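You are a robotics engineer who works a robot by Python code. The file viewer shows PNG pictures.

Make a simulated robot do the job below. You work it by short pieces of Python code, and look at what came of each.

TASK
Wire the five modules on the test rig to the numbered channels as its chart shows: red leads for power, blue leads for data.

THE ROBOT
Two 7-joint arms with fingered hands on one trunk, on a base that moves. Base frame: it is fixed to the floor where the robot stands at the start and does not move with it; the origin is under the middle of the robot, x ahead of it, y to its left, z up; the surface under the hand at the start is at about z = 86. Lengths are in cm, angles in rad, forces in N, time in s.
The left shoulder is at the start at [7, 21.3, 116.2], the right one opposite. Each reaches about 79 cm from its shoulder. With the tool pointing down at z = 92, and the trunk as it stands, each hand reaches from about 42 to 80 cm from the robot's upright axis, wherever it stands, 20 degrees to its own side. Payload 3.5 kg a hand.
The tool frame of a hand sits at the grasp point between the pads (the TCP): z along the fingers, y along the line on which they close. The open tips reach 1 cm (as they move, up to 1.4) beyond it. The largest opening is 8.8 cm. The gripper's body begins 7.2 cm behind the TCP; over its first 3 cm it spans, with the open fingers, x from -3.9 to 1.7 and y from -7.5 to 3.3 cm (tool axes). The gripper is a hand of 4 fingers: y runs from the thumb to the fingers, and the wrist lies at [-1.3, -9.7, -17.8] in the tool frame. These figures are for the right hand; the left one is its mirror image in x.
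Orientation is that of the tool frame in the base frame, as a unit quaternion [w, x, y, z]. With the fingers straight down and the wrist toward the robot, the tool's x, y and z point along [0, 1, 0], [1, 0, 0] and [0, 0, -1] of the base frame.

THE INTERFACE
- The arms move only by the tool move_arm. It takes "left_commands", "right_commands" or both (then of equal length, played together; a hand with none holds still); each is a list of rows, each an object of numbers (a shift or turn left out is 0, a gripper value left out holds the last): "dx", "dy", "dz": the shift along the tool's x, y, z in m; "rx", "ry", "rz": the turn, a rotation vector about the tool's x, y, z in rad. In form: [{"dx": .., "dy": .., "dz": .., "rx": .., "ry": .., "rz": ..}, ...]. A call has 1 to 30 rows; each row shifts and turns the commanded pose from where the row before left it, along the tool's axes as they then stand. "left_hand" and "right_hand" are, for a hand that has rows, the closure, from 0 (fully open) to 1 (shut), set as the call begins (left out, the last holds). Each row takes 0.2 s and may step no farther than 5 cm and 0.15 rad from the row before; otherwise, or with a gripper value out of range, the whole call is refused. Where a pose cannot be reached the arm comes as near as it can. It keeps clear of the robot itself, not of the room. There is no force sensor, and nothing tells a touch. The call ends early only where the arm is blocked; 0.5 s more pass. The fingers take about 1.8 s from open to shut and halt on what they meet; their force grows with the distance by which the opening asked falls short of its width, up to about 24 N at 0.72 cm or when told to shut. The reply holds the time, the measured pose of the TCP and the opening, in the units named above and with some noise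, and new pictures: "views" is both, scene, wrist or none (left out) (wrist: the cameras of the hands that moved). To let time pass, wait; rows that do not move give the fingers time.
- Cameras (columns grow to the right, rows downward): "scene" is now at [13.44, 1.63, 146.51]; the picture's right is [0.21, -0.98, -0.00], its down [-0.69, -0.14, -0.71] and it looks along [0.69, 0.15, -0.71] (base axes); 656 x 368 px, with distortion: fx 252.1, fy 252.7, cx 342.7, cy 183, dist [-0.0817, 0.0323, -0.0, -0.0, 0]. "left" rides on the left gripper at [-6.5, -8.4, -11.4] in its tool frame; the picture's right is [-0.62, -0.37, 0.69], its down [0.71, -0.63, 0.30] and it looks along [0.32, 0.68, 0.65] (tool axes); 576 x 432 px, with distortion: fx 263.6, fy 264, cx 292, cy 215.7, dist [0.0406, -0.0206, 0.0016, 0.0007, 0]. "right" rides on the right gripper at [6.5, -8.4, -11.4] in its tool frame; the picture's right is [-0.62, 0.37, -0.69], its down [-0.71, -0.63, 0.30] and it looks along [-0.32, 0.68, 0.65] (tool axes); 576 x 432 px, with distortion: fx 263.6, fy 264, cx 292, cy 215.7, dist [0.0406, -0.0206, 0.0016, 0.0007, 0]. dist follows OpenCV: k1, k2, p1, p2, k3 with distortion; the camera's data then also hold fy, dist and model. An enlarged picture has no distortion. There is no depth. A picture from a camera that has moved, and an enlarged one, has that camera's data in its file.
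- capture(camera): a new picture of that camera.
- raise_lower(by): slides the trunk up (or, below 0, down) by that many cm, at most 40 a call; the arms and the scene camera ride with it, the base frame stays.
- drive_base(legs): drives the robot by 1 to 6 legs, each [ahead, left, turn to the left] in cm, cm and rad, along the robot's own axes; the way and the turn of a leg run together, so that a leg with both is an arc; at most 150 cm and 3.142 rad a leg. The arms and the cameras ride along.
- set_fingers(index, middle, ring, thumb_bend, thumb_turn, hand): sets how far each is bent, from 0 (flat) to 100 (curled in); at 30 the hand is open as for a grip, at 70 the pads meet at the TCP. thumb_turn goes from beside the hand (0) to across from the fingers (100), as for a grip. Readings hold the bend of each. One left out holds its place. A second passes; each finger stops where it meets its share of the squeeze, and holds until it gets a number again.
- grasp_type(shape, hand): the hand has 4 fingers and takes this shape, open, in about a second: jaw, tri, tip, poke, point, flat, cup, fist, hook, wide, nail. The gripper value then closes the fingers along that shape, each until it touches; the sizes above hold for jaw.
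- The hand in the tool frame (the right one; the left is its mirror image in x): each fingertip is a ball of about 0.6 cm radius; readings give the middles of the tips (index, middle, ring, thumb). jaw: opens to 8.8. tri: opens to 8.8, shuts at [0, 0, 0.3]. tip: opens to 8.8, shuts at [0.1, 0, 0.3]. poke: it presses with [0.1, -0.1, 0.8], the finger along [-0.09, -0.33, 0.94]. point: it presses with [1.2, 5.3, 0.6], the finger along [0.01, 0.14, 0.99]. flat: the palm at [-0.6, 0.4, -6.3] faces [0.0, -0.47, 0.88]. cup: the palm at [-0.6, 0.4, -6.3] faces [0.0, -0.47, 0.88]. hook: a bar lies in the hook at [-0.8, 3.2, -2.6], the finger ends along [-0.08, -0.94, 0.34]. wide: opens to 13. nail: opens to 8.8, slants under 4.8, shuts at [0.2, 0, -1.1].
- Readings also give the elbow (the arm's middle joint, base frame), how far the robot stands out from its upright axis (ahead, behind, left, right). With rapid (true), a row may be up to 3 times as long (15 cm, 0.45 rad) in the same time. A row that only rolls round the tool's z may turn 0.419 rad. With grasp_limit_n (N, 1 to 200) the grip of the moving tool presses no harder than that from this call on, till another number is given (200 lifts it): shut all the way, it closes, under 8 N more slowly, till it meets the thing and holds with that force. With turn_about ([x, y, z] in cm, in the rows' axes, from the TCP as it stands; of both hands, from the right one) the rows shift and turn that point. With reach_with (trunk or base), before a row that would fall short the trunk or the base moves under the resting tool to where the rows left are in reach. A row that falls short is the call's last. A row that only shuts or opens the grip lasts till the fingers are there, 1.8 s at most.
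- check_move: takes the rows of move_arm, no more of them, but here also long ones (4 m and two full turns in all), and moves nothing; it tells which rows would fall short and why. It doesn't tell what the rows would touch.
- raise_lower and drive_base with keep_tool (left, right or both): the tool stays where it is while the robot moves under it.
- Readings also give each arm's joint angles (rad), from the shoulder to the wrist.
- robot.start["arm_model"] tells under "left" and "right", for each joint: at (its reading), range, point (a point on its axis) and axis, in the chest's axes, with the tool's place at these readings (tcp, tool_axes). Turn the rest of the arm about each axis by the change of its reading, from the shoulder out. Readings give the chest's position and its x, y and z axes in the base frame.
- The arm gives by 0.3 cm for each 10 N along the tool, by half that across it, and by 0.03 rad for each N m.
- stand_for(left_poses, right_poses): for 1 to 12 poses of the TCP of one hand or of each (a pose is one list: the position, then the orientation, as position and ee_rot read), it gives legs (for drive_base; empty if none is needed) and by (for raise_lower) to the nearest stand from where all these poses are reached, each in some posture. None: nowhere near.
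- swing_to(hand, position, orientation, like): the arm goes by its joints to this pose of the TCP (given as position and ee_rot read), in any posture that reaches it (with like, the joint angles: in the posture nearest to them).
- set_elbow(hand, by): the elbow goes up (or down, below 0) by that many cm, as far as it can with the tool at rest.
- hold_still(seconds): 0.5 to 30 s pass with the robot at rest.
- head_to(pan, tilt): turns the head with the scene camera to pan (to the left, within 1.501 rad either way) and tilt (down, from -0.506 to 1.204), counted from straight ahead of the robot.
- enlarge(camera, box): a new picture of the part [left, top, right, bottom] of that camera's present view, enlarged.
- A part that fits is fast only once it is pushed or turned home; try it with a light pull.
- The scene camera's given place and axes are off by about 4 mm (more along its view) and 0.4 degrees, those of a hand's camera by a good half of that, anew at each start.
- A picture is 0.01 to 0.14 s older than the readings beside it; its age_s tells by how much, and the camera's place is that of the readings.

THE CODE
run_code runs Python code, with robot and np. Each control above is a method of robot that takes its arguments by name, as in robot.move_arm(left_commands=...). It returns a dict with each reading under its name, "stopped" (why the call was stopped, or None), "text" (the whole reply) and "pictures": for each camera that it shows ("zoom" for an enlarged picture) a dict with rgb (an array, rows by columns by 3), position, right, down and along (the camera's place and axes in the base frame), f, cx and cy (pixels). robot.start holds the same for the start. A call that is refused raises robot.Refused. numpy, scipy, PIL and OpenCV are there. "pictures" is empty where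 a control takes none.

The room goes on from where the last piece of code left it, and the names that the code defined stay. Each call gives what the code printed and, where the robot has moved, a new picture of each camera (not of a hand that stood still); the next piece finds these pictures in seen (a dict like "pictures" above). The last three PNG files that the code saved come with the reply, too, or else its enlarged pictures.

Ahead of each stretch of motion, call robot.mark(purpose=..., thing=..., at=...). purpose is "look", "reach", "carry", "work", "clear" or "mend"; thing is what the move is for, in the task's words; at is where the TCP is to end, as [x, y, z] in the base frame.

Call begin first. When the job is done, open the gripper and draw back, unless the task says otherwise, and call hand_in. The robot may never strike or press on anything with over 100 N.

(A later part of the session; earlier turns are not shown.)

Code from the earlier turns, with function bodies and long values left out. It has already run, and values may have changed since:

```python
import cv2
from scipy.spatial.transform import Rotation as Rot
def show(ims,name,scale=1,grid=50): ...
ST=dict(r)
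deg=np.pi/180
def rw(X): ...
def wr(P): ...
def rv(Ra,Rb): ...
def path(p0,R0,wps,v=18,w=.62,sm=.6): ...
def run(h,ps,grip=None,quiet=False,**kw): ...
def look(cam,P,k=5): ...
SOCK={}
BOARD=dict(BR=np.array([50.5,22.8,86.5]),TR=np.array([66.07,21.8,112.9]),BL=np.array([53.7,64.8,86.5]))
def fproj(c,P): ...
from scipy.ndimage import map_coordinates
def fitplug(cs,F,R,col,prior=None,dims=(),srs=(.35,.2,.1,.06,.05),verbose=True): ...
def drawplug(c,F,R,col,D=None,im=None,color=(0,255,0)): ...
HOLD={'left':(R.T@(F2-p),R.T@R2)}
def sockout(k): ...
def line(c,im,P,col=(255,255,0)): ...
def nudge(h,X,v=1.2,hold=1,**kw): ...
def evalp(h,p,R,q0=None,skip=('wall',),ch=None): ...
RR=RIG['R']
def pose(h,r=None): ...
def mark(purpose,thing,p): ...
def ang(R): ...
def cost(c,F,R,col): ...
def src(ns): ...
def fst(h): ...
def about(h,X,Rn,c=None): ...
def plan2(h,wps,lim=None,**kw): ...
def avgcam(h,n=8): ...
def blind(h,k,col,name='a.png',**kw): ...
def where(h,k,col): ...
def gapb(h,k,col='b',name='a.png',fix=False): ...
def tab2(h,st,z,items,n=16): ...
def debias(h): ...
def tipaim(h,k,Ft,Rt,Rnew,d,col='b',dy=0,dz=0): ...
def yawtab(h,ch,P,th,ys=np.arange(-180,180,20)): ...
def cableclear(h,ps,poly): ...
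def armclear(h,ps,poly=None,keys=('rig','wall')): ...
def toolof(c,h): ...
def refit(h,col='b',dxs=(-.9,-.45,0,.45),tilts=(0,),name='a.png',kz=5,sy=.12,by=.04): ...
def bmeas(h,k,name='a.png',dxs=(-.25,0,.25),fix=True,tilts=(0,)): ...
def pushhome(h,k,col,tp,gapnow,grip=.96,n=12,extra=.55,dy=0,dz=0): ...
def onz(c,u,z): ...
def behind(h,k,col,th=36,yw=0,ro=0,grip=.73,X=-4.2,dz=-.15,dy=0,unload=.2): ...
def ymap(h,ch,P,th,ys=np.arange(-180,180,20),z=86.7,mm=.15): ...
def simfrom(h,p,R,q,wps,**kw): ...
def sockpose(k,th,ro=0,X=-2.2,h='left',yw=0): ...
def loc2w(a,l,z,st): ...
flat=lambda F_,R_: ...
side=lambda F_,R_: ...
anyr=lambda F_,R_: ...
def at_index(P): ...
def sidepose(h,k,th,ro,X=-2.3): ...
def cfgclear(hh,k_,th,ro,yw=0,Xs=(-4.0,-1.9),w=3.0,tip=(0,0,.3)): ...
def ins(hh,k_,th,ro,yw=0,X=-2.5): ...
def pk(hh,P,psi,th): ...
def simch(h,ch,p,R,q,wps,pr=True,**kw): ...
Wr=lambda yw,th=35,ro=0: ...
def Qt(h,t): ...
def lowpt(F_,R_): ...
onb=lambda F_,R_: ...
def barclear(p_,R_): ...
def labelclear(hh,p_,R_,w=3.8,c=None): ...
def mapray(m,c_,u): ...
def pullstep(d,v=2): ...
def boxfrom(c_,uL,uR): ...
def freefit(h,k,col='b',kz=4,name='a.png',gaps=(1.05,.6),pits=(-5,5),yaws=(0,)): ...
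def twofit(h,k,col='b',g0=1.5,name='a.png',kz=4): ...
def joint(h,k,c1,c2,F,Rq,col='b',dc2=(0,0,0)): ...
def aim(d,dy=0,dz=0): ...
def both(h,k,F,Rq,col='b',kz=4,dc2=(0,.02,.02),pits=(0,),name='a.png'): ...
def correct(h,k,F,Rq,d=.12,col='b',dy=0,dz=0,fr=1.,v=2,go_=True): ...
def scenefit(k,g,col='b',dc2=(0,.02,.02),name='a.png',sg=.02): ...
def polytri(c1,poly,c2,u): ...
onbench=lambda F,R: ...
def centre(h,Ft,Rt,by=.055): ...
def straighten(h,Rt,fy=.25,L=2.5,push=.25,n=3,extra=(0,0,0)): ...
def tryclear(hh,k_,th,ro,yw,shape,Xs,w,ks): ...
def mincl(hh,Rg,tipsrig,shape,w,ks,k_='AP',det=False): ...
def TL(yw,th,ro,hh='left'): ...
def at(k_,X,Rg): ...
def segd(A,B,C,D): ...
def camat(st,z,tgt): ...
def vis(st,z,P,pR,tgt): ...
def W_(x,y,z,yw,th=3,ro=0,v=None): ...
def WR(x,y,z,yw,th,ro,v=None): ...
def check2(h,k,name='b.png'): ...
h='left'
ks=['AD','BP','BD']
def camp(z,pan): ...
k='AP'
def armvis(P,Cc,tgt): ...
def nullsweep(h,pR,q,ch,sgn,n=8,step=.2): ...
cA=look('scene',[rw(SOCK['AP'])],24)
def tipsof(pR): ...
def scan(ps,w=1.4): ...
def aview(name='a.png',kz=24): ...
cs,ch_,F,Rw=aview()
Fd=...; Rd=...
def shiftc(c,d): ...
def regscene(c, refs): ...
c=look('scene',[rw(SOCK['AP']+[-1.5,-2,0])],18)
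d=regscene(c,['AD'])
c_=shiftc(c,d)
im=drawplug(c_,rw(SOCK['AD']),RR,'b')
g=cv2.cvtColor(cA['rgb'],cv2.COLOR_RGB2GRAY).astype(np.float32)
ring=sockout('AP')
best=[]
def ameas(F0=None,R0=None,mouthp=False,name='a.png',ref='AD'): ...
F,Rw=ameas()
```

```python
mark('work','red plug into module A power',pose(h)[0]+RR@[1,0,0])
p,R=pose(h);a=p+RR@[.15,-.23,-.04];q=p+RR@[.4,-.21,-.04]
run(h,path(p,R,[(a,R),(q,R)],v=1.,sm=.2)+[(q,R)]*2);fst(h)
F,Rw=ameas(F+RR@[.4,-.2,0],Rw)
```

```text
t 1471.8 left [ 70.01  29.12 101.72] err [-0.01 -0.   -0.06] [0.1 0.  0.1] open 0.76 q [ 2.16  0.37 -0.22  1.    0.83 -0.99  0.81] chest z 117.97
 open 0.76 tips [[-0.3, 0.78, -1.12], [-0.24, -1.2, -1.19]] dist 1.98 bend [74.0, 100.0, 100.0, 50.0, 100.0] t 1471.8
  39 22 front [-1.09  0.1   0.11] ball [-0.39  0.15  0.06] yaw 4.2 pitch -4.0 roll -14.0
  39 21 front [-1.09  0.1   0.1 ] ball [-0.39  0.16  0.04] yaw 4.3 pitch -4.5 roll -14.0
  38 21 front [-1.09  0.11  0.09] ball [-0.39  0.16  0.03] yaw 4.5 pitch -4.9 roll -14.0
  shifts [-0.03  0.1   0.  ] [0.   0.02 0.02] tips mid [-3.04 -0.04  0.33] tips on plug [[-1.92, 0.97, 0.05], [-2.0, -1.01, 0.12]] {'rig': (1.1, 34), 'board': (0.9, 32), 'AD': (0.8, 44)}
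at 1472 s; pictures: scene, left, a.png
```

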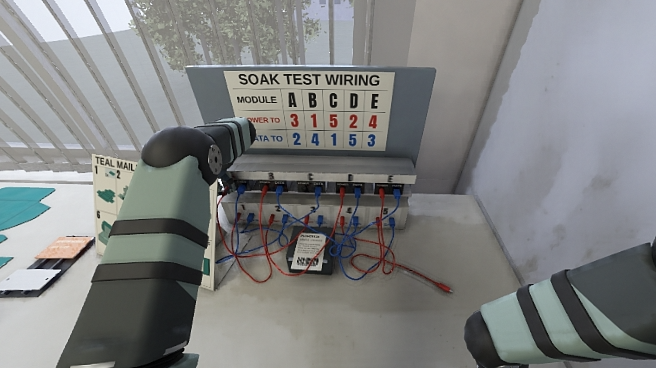

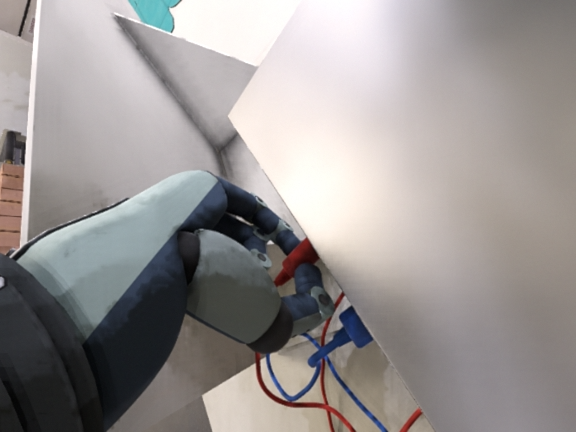

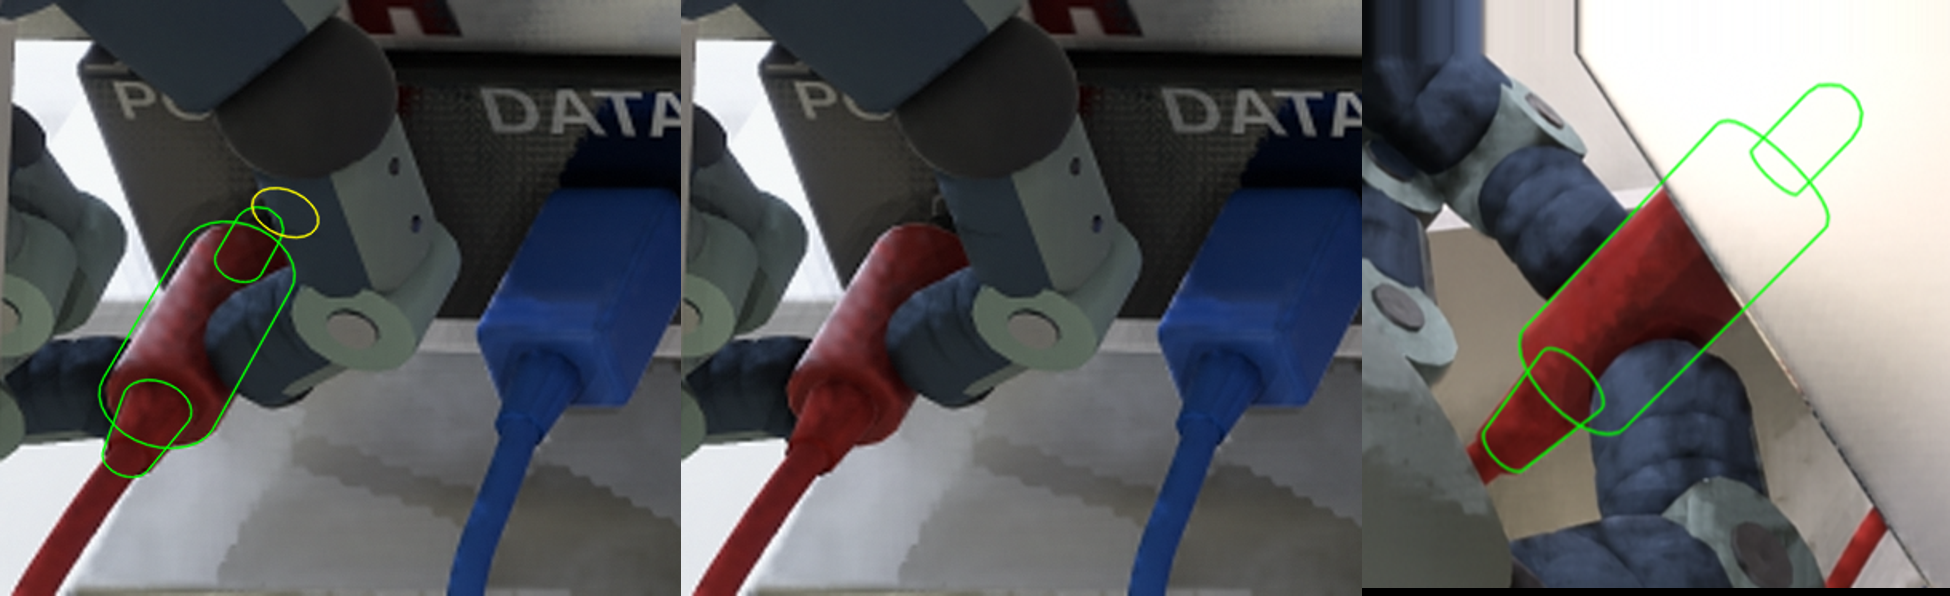

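```python
p,R=ameas.pR
Fp=rw(SOCK[k]+np.array([-1.46,.18,.12])+[.42,-.19,-.01]);Rp=RR@Rot.from_euler('z',2.8*deg).as_matrix()@Rot.from_euler('y',6.2*deg).as_matrix()
c2=look('scene',[rw(SOCK[k]+[-1.8,0,0])],40);c2=shiftc(c2,RR@[0,.01,.025])
br=lambda im,g=.6:(255*(im/255.)**g).astype(np.uint8)
c2b=dict(c2,rgb=br(c2['rgb']));im=drawplug(c2b,Fp,Rp,'r');line(c2,im,sockout(k))
show([im[:,130:-130],c2b['rgb'][:,130:-130]],'a.png',scale=2.3,grid=0)
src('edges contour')
```

```text
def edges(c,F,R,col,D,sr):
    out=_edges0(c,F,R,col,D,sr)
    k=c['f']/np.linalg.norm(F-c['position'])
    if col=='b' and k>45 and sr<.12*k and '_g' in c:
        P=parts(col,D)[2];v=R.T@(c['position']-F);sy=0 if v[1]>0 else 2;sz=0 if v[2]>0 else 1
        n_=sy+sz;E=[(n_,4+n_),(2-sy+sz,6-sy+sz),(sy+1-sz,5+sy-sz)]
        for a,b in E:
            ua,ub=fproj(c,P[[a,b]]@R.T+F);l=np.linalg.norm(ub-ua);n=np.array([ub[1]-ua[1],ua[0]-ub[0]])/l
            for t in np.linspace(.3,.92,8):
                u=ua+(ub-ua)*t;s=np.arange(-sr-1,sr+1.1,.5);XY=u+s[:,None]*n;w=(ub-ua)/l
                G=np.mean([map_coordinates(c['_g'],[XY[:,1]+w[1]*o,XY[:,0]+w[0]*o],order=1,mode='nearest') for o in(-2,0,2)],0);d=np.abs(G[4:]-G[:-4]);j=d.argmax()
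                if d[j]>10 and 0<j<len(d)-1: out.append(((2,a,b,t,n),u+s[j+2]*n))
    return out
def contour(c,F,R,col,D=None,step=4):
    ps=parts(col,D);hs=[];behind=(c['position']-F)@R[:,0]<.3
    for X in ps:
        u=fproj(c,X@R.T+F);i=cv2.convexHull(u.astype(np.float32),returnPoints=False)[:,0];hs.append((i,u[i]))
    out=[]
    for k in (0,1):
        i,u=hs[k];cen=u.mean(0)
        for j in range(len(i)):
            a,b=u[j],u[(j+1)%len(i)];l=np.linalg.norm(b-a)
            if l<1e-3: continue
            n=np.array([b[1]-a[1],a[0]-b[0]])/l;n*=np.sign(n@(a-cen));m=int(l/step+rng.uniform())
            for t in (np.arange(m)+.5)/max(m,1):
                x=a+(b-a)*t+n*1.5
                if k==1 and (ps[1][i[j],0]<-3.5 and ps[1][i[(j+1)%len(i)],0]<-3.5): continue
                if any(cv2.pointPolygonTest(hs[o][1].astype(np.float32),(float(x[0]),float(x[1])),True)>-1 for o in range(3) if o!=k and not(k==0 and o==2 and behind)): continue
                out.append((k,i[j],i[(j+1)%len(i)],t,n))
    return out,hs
at 1472 s; pictures: a.png
```

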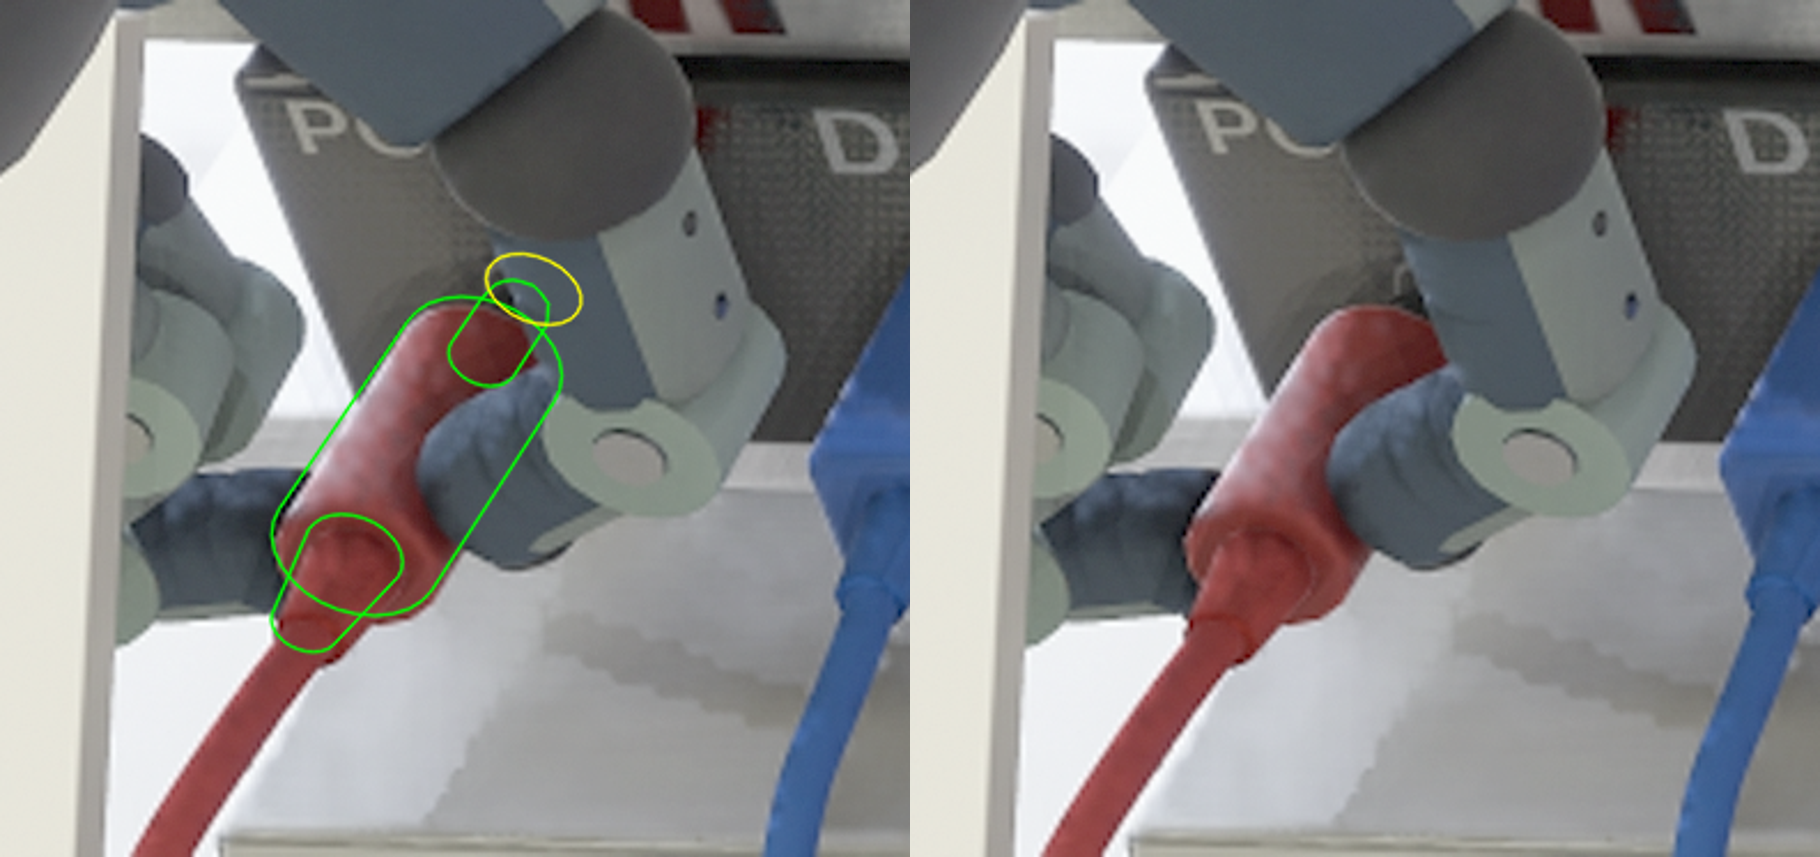

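```python
u0=fproj(c2,np.array([Fp]))[0];J=np.array([(fproj(c2,np.array([Fp+RR[:,i]*.1]))[0]-u0)/.1 for i in range(3)]).T*2.3;print(J.round(0))
for dx in (0,-.05): print(dx,np.linalg.solve(J[:,1:],np.array([3.5,9.5])-J[:,0]*dx).round(3))
c1=look(h,[rw(SOCK[k]+[-2.8,-2,0])],3);S0=rw(SOCK['AD'])
Fd,Rd,_=fitplug([c1],S0,RR,'b',prior=lambda F,R:np.r_[rv(RR,R)/.003,(F-S0)[2]/.003],srs=(.3,.2,.1,.06,.04),verbose=False);c1=shiftc(c1,S0-Fd)
im=drawplug(c1,Fp+RR@[0,-.01,-.09],Rp,'r');im=drawplug(dict(c1,rgb=im),S0,RR,'b');show([im],'a.png',scale=2.4,grid=0)
```

```text
[[  47. -119.  -34.]
 [ -77.   -3.  -92.]]
0 [ 0.    -0.104]
-0.05 [-0.032 -0.06 ]
at 1472 s; pictures: a.png
```

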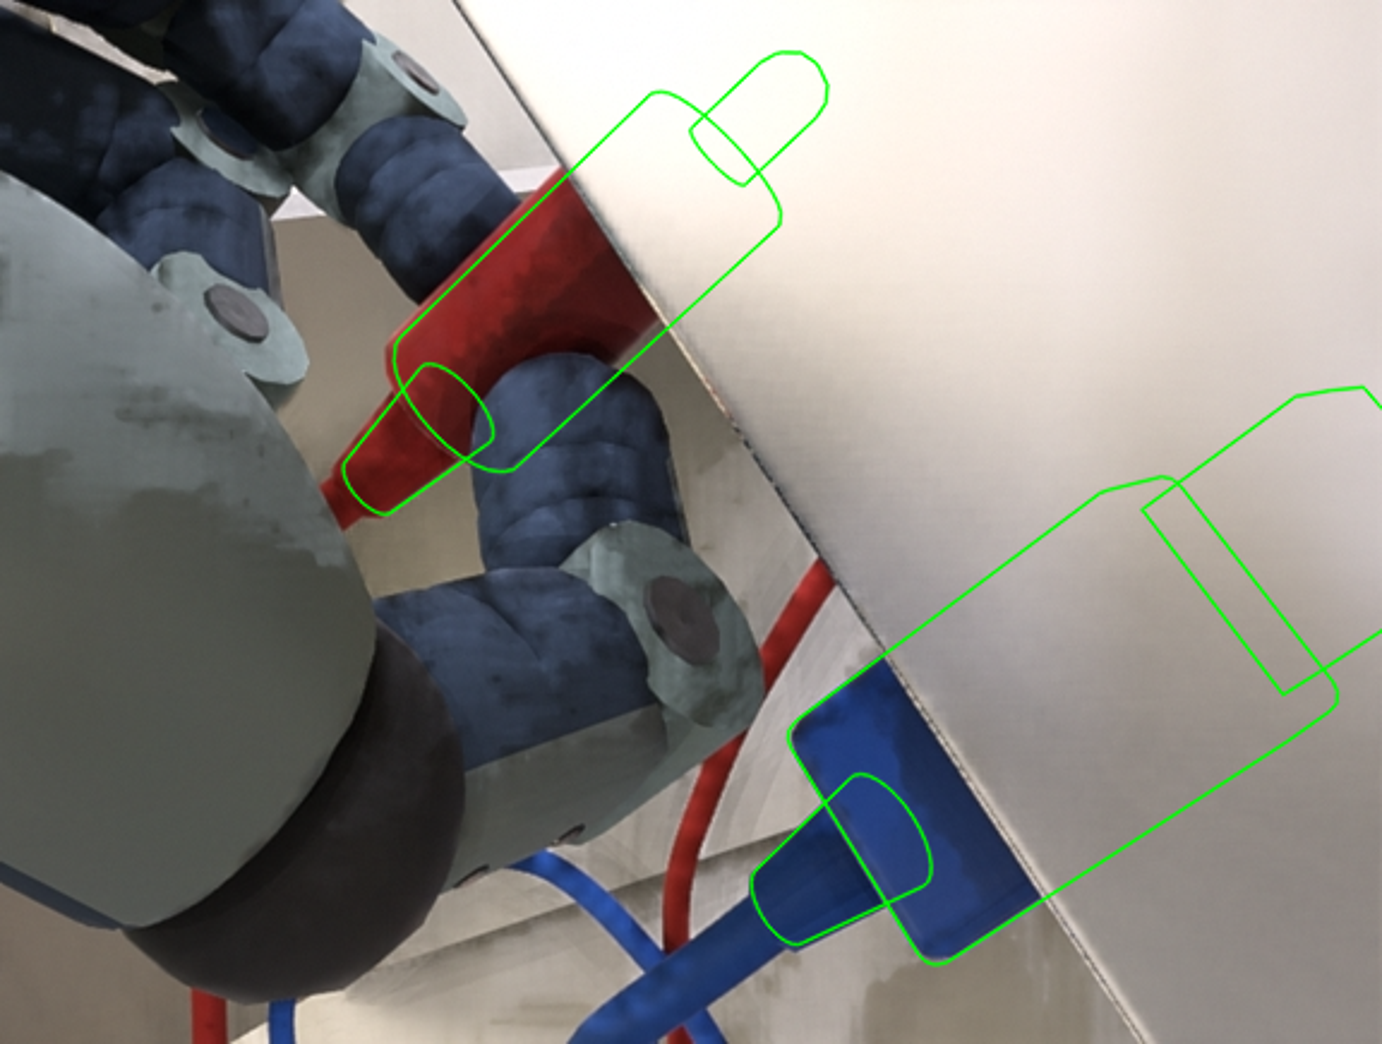

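```python
nudge(h,[.47,-.01,.0],v=.8,hold=2,grasp_limit_n=9);fst(h)
Fp2=Fp+RR@[.43,0,-.06]
F,Rw=ameas(Fp2,Rp)
```

```text
t 1473.1 left [ 70.47  29.12 101.69] err [-0.01 -0.04 -0.03] [ 0.  -0.  -0.1] open 0.76 q [ 2.14  0.36 -0.22  0.96  0.83 -1.01  0.81] chest z 117.97
 open 0.76 tips [[-0.25, 0.9, -1.12], [-0.21, -1.24, -1.17]] dist 2.14 bend [74.0, 100.0, 100.0, 50.0, 100.0] t 1473.1
  30 37 front [-0.78 -0.03  0.08] ball [-0.09  0.01  0.02] yaw 3.5 pitch -5.1 roll 0.1
  28 38 front [-0.78 -0.03  0.08] ball [-0.09  0.01  0.01] yaw 3.6 pitch -5.2 roll 0.1
  28 38 front [-0.78 -0.03  0.08] ball [-0.09  0.01  0.01] yaw 3.5 pitch -5.1 roll 0.1
  shifts [0.08 0.08 0.  ] [-0.    0.02  0.01] tips mid [-2.74 -0.07  0.26] tips on plug [[-1.94, 1.11, -0.28], [-1.99, -0.95, 0.29]] {'rig': (0.7, 34), 'board': (1.2, 32), 'AD': (0.7, 44)}
at 1473 s; pictures: scene, left, a.png
```

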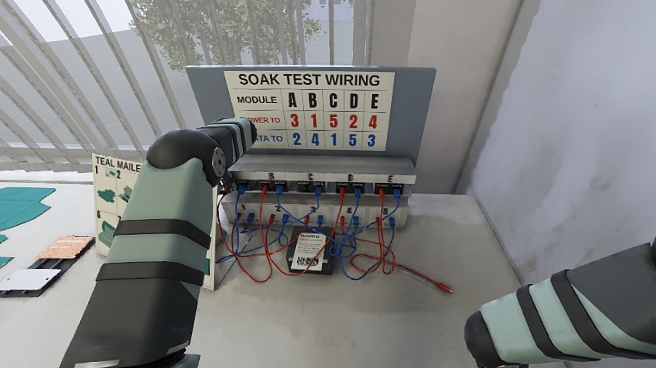

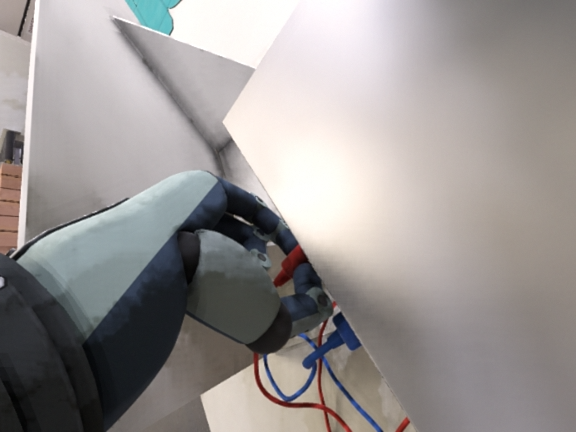

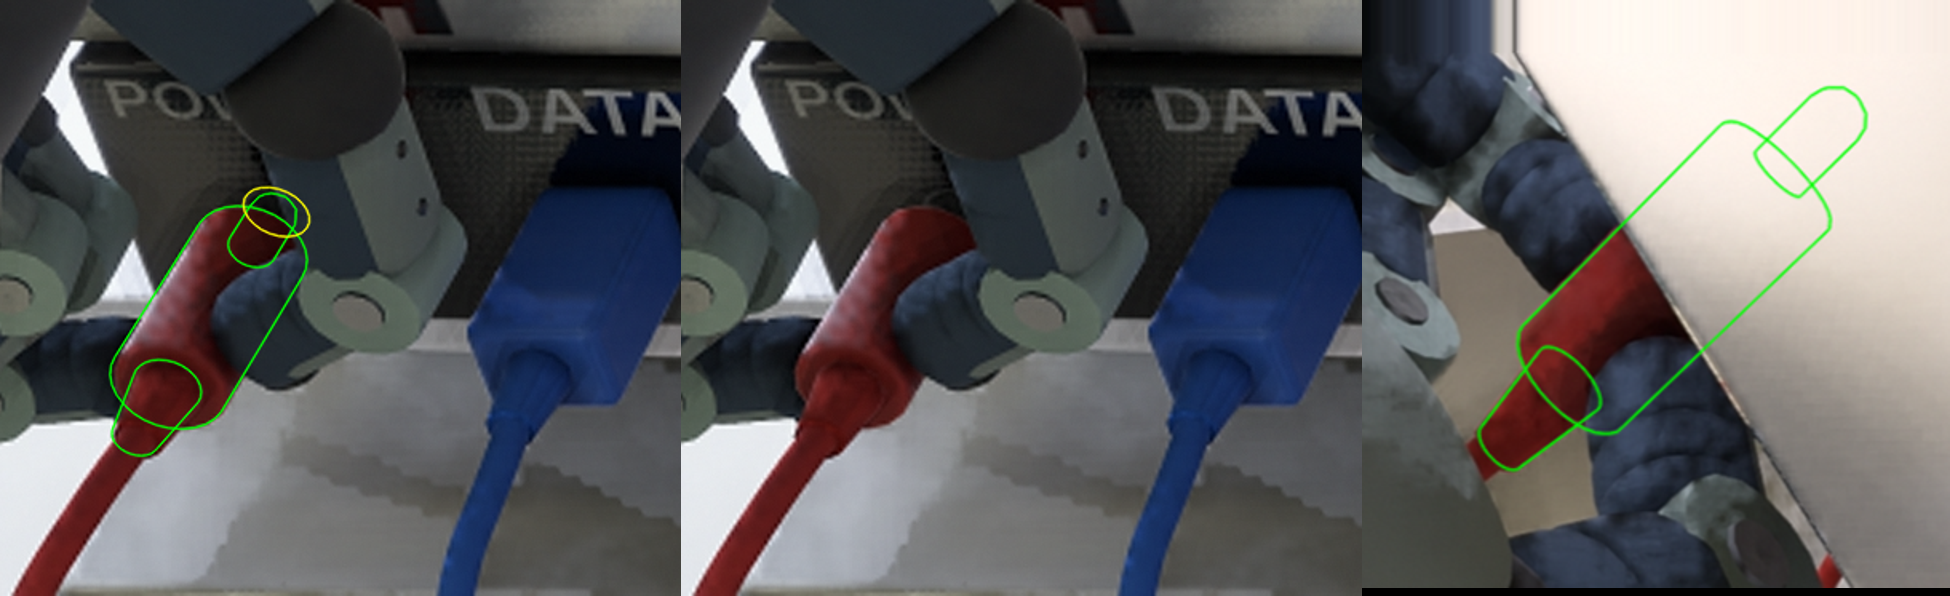

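```python
nudge(h,[.36,.08,-.14],v=.8,hold=2,grasp_limit_n=10);fst(h)
F,Rw=ameas(F+RR@[.3,.02,-.04],Rw,mouthp=True)
```

```text
t 1474.4 left [ 70.7   29.09 101.63] err [-0.12 -0.15  0.08] [ 0.  -0.1  0. ] open 0.7 q [ 2.12  0.36 -0.23  0.93  0.82 -1.03  0.81] chest z 117.92
 open 0.7 tips [[-0.33, 0.94, -0.96], [-0.12, -1.16, -1.15]] dist 2.12 bend [74.0, 100.0, 100.0, 50.0, 100.0] t 1474.4
  31 43 front [-0.58 -0.01  0.03] ball [ 0.12  0.01 -0.01] yaw 1.8 pitch -3.3 roll -0.1
  31 40 front [-0.58 -0.01  0.03] ball [ 0.12  0.01 -0.  ] yaw 1.8 pitch -3.2 roll -0.1
  27 43 front [-0.58 -0.01  0.03] ball [ 0.12  0.01 -0.01] yaw 1.8 pitch -3.2 roll -0.1
  shifts [-0.11  0.06  0.  ] [-0.    0.02  0.01] tips mid [-2.5   0.05  0.  ] tips on plug [[-1.85, 1.12, -0.49], [-1.99, -0.88, 0.2]] {'rig': (0.5, 34), 'board': (1.2, 46), 'AD': (0.7, 44)}
at 1474 s; pictures: scene, a.png
```

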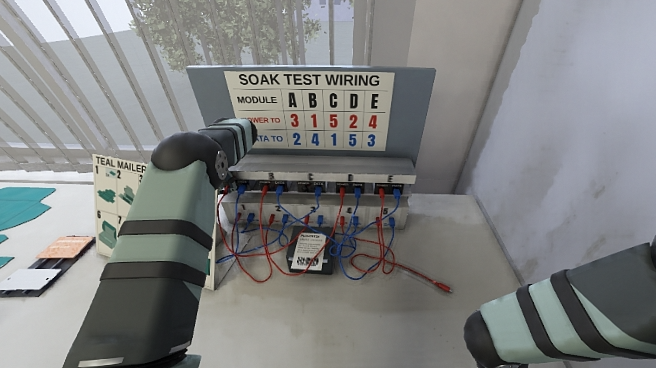

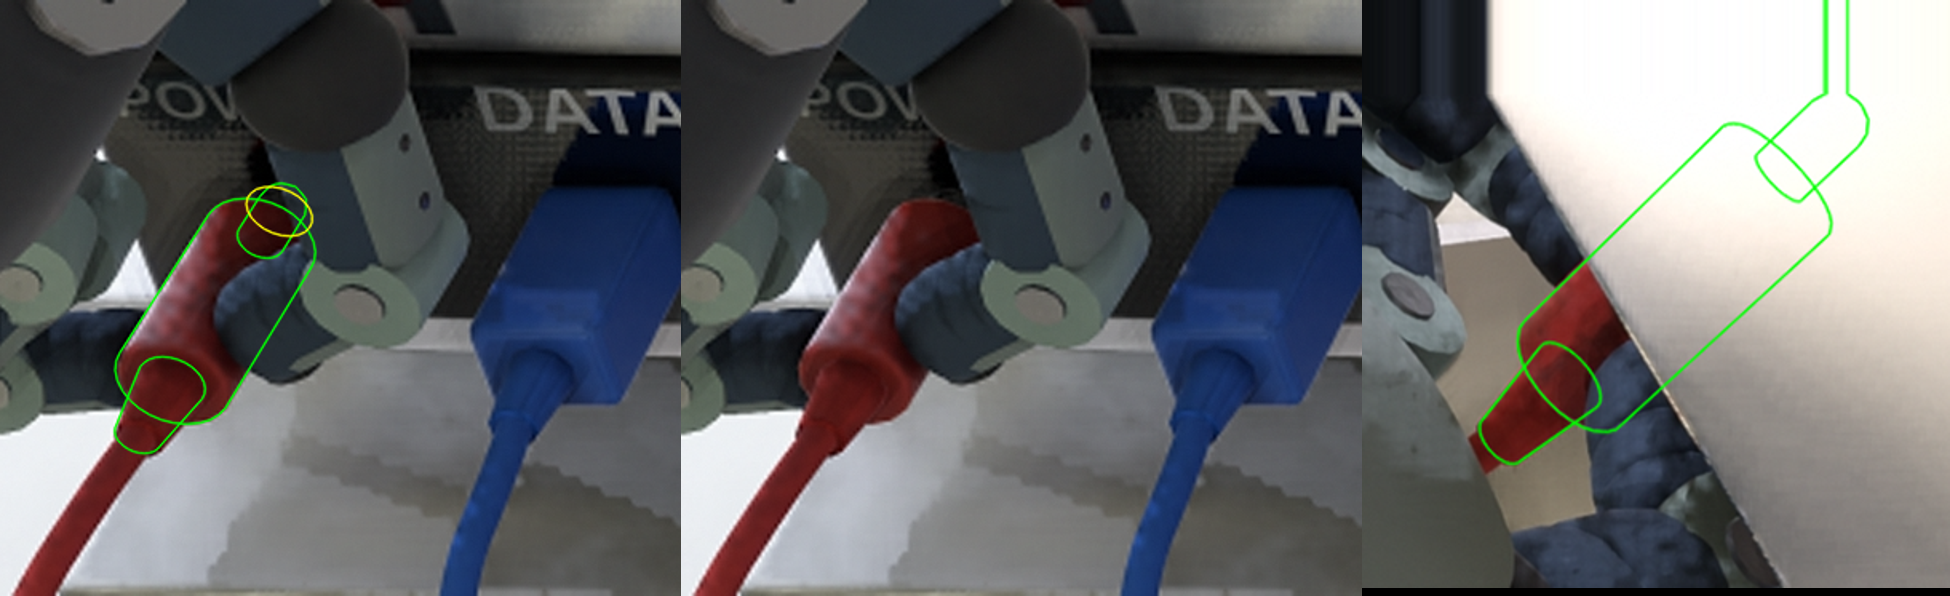

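```python
nudge(h,[.2,.03,-.07],v=.8,hold=2,grasp_limit_n=10);fst(h)
F,Rw=ameas(F+RR@[.1,0,0],Rw,mouthp=True)
```

```text
t 1475.5 left [ 70.72  29.24 101.5 ] err [-0.18  0.1  -0.06] [0. 0. 0.] open 0.69 q [ 2.1   0.36 -0.24  0.91  0.81 -1.04  0.81] chest z 117.92
 open 0.69 tips [[-0.33, 0.94, -0.96], [-0.12, -1.16, -1.15]] dist 2.12 bend [74.0, 100.0, 100.0, 50.0, 100.0] t 1475.5
  23 40 front [-0.51 -0.02  0.01] ball [ 0.18 -0.02 -0.01] yaw 0.1 pitch -1.3 roll -0.1
  22 40 front [-0.52 -0.03  0.01] ball [ 0.18 -0.03 -0.01] yaw 0.1 pitch -1.3 roll -0.1
  23 39 front [-0.51 -0.03  0.01] ball [ 0.18 -0.02 -0.01] yaw 0.0 pitch -1.2 roll -0.1
  shifts [ 0.06  0.11 -0.  ] [-0.    0.02  0.01] tips mid [-2.3   0.09 -0.01] tips on plug [[-1.76, 1.12, -0.41], [-1.81, -0.88, 0.29]] {'rig': (0.3, 34), 'board': (1.3, 46), 'AD': (0.7, 44)}
at 1476 s; pictures: scene, a.png
```

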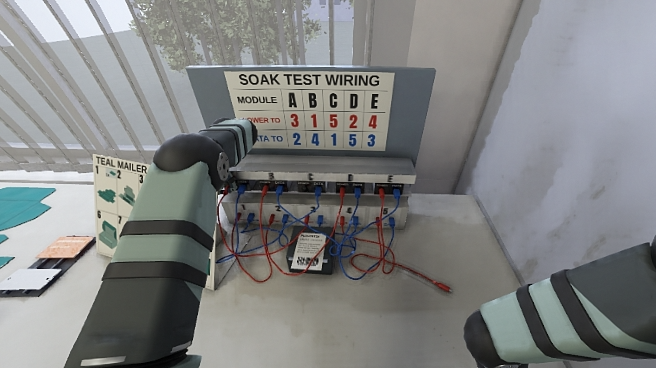

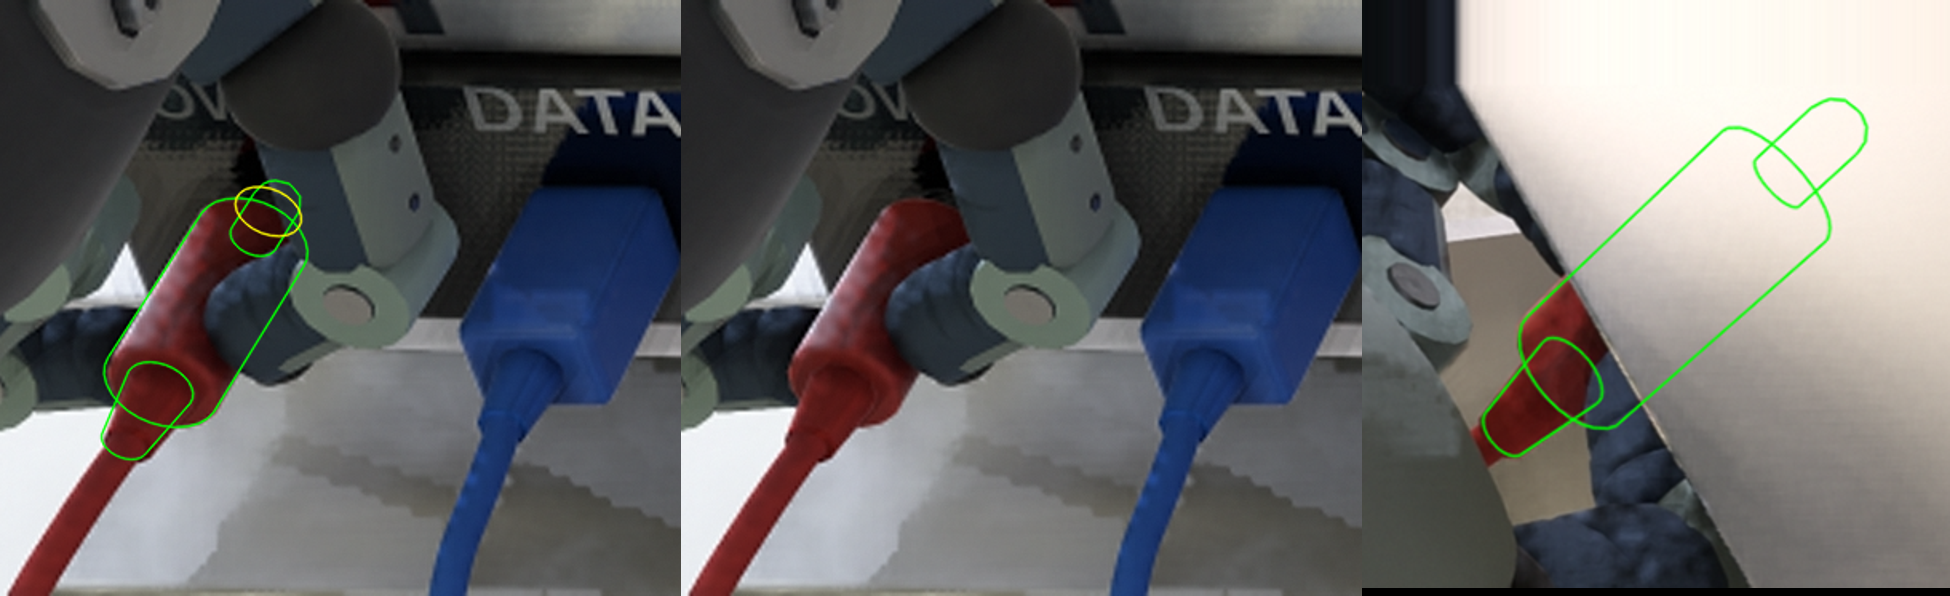

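```python
p,R=pose(h);m=np.array([-2.36,.07,0.]);Rn=TL(4,-6.5,-12);q=about(h,np.array([-4.0,0,-.15])-m,Rn);u=p+RR@[-.25,0,0]
ps=[(u,R)]*3+path(u,R,[(q,Rn)],v=2.2,sm=.3)+[(q,Rn)]
for p_,R_ in ps[2:]: t_=tipsof((p_,R_))+[0,.1,0];print(t_.round(2),mincl(h,R_,t_,'nail',2.0,ks,det=True))
print(evalp(h,q,Rn)[:2])
```

```text
[-2.63 -0.03 -0.03] {'rig': (0.6, 34), 'board': (1.2, 46), 'AD': (0.5, 44)}
[-2.74 -0.03 -0.04] {'rig': (0.7, 34), 'board': (1.1, 46), 'AD': (0.5, 44)}
[-3.13 -0.05 -0.08] {'rig': (0.9, 34), 'board': (1.0, 46), 'AD': (0.4, 44)}
[-3.53 -0.07 -0.12] {'rig': (1.2, 34), 'board': (1.0, 46), 'AD': (0.4, 44)}
[-3.91 -0.09 -0.17] {'rig': (1.5, 34), 'board': (0.9, 32), 'AD': (0.5, 44)}
[-4.02 -0.1  -0.18] {'rig': (1.6, 34), 'board': (0.9, 32), 'AD': (0.5, 44)}
[-4.02 -0.1  -0.18] {'rig': (1.6, 34), 'board': (0.9, 32), 'AD': (0.5, 44)}
(np.float64(0.00017657770545595632), 0.6548619436789488)
at 1476 s; pictures: none, as the robot has not moved
```

```python
q=about(h,np.array([-4.0,.05,-.15])-m,Rn)
mark('work','red plug in module A power: push it home from behind',q)
run(h,[(u,R)]*3+path(u,R,[(q,Rn)],v=2.2,sm=.3)+[(q,Rn)],grip=.795,grasp_limit_n=10);fst(h)
F,Rw=ameas(F,RR@Rot.from_euler('y',-3*deg).as_matrix(),mouthp=True)
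```

```text
t 1477.7 left [ 69.49  28.98 101.43] err [ 0.5  -0.1   0.06] [ 0.2  0.1 -0.1] open 1.89 q [ 2.09  0.32 -0.3   0.93  0.81 -1.1   0.75] chest z 118.06
 open 1.89 tips [[-0.28, 1.49, -0.88], [-0.23, -1.57, -1.08]] dist 3.07 bend [71.0, 93.0, 95.0, 50.0, 100.0] t 1477.7
  28 7 front [-0.46 -0.01  0.  ] ball [ 0.24  0.02 -0.01] yaw 2.5 pitch -0.8 roll -0.1
  28 6 front [-0.5  0.  -0. ] ball [0.2  0.03 0.01] yaw 1.8 pitch 0.7 roll -0.1
  28 6 front [-0.5  0.  -0. ] ball [0.2  0.02 0.  ] yaw 1.8 pitch 0.7 roll -0.1
  shifts [ 0.02  0.06 -0.  ] [0.   0.02 0.02] tips mid [-3.6   0.12 -0.17] tips on plug [[-3.16, 1.73, -0.64], [-3.1, -1.21, 0.21]] {'rig': (1.1, 34), 'board': (0.8, 46), 'AD': (0.4, 44)}
at 1478 s; pictures: scene, left, a.png
```

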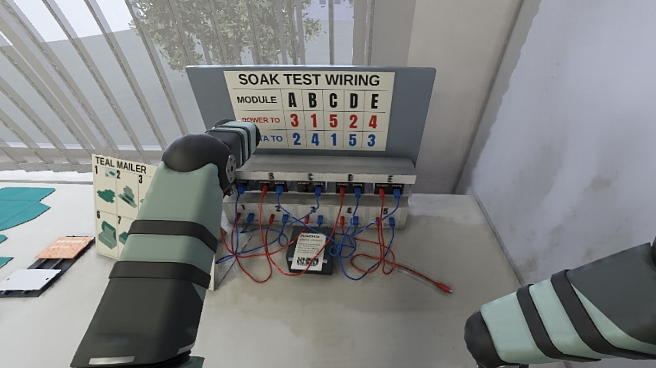

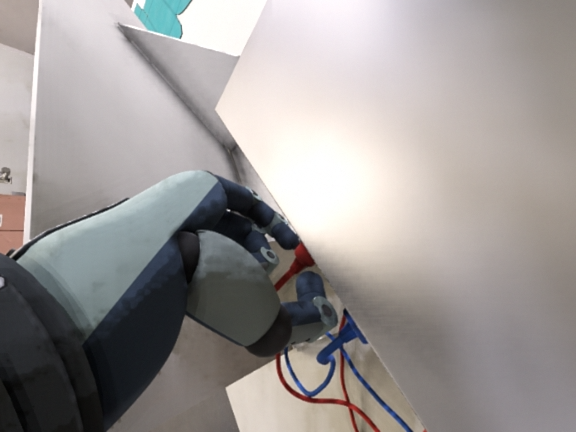

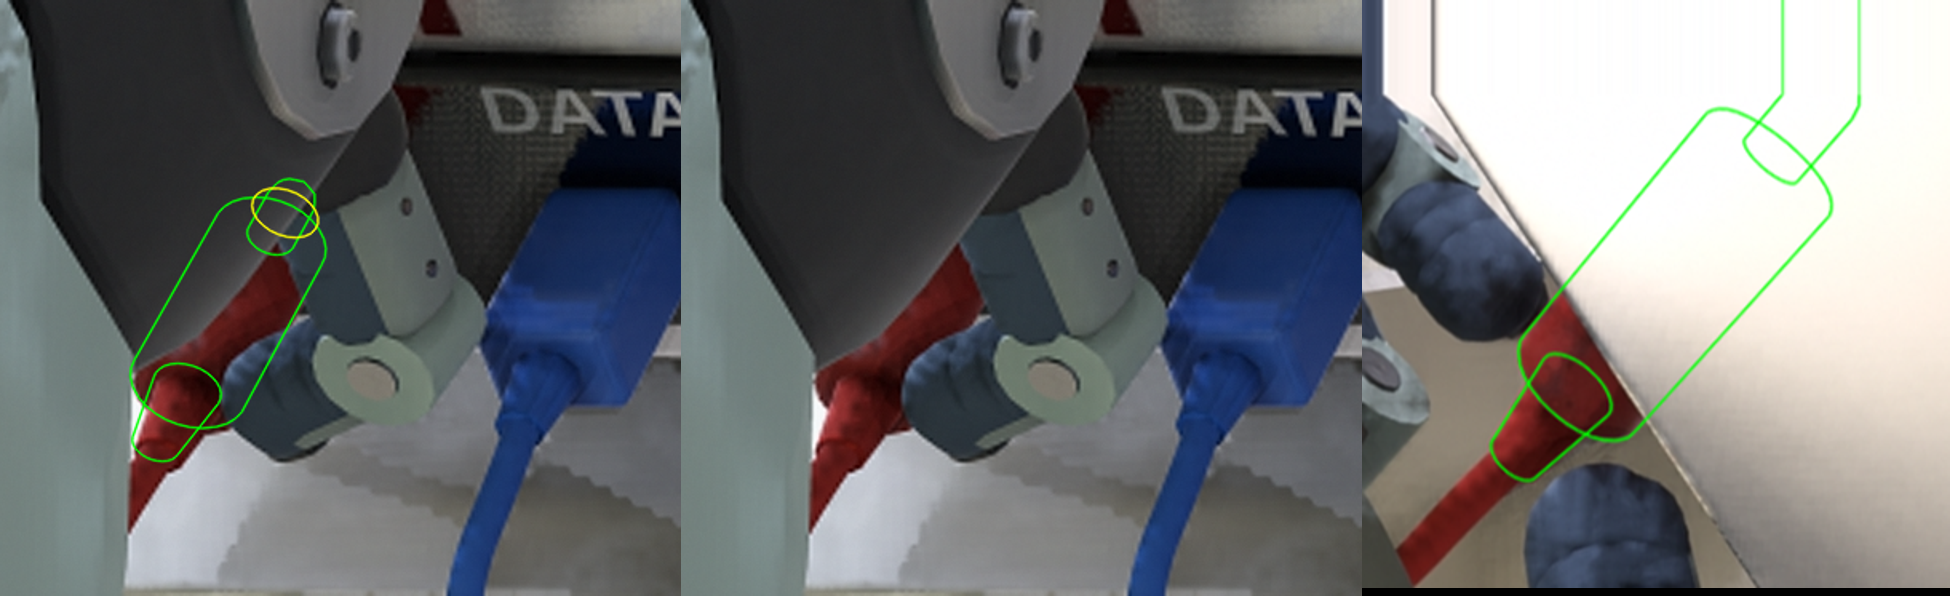

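```python
def cardcheck(name='b.png'):
    TLc=BOARD['TR']+BOARD['BL']-BOARD['BR'];c=look(h,[BOARD['TR']+(TLc-BOARD['TR'])*.25],2.2);im=c['rgb'].copy();line(c,im,np.linspace(BOARD['TR'],TLc,20))
    c2=look('scene',[BOARD['BR']+[3,0,5]],10);im2=c2['rgb'].copy();line(c2,im2,np.linspace(BOARD['TR'],BOARD['BR'],20));line(c2,im2,np.linspace(BOARD['BL'],BOARD['BR'],20))
    show([im,im2],name,scale=1.4,grid=0)
cardcheck()
```

```text
at 1478 s; pictures: b.png
```

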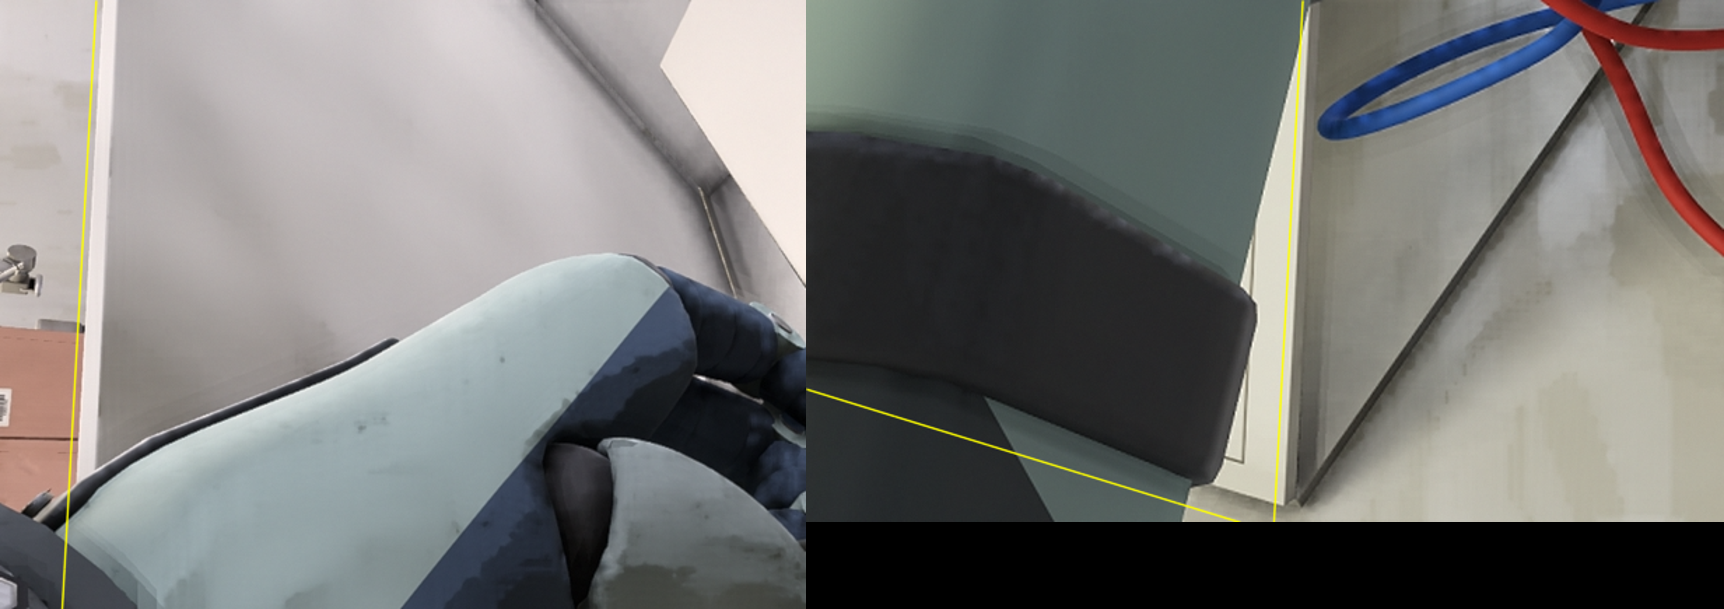

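```python
nudge(h,[-.42,-.1,.03],v=1.2,hold=1);fst(h)
F,Rw=ameas(F,Rw,mouthp=True)
```

```text
t 1478.7 left [ 68.98  28.87 101.38] err [-0.1   0.03 -0.08] [0. 0. 0.] open 1.89 q [ 2.12  0.33 -0.28  0.97  0.82 -1.07  0.76] chest z 118.06
 open 1.89 tips [[-0.28, 1.49, -0.88], [-0.12, -1.61, -1.22]] dist 3.12 bend [71.0, 93.0, 95.0, 50.0, 100.0] t 1478.7
  44 18 front [-0.49 -0.02 -0.01] ball [ 0.21  0.01 -0.02] yaw 2.7 pitch -0.3 roll -0.1
  44 16 front [-0.48 -0.02 -0.01] ball [ 0.21  0.02 -0.02] yaw 2.8 pitch -0.4 roll -0.1
  43 17 front [-0.49 -0.02 -0.01] ball [ 0.21  0.01 -0.02] yaw 2.7 pitch -0.3 roll -0.1
  shifts [-0.1  0.   0. ] [0.   0.01 0.01] tips mid [-4.12 -0.   -0.21] tips on plug [[-3.61, 1.67, -0.72], [-3.65, -1.29, 0.29]] {'rig': (1.6, 34), 'board': (0.8, 32), 'AD': (0.5, 44)}
at 1479 s; pictures: scene, left, a.png
```

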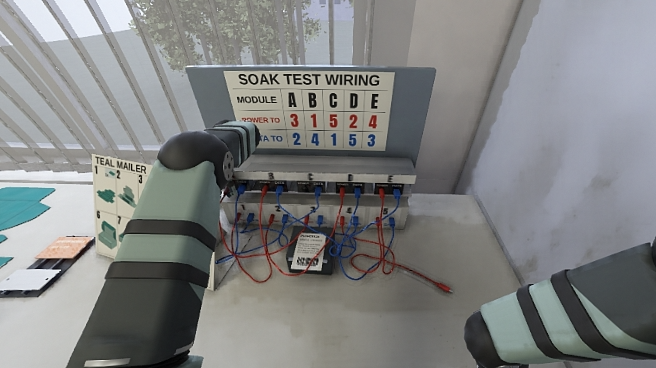

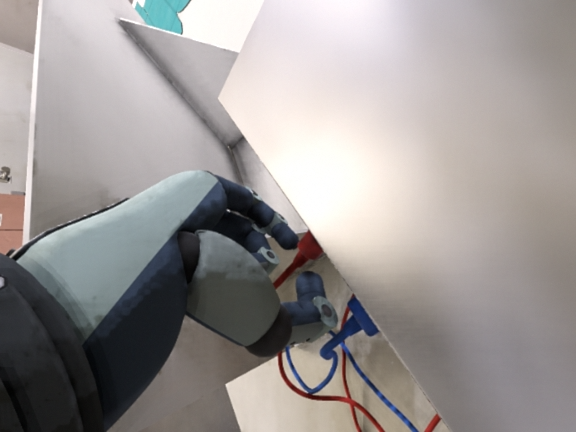

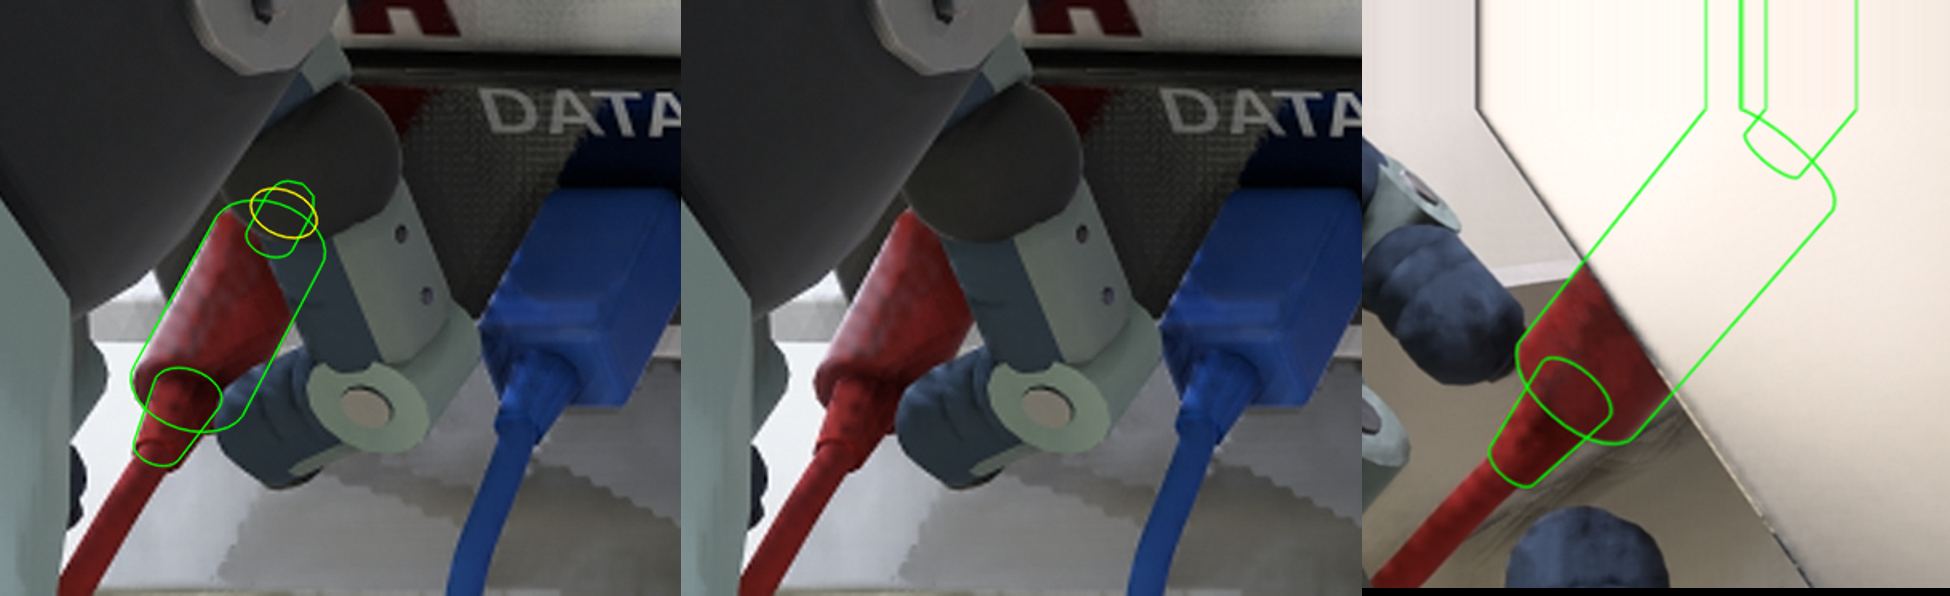

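```python
p,R=pose(h);q=p+RR@[.17,-.06,.17]
run(h,[(q,R)]*2);p,R=pose(h);run(h,[(p,R)]*4,grip=.96,grasp_limit_n=14);fst(h)
F,Rw=ameas(F,Rw,mouthp=True)
```

```text
t 1479.2 left [ 69.15  28.93 101.65] err [-0.01  0.1   0.1 ] [0. 0. 0.] open 1.89 q [ 2.11  0.32 -0.29  0.96  0.82 -1.09  0.75] chest z 118.06
t 1481.3 left [ 69.12  28.94 101.64] err [-0.03  0.01 -0.01] [0. 0. 0.] open 0.25 q [ 2.11  0.32 -0.29  0.96  0.82 -1.09  0.75] chest z 118.06
 open 0.25 tips [[-0.27, 0.56, -1.0], [-0.23, -1.01, -1.18]] dist 1.58 bend [75.0, 98.0, 99.0, 50.0, 100.0] t 1481.3
  33 6 front [-0.66 -0.09 -0.08] ball [ 0.04 -0.06 -0.05] yaw 2.2 pitch 2.5 roll -0.1
  33 5 front [-0.65 -0.08 -0.07] ball [ 0.05 -0.05 -0.04] yaw 2.4 pitch 2.4 roll -0.1
  33 5 front [-0.66 -0.08 -0.08] ball [ 0.04 -0.06 -0.05] yaw 2.3 pitch 2.4 roll -0.1
  shifts [0.04 0.15 0.  ] [0.   0.02 0.01] tips mid [-3.89 -0.23  0.05] tips on plug [[-3.25, 0.73, 0.01], [-3.2, -0.76, 0.52]] {'rig': (1.4, 34), 'board': (1.0, 32), 'AD': (0.7, 44)}
at 1481 s; pictures: scene, left, a.png
```

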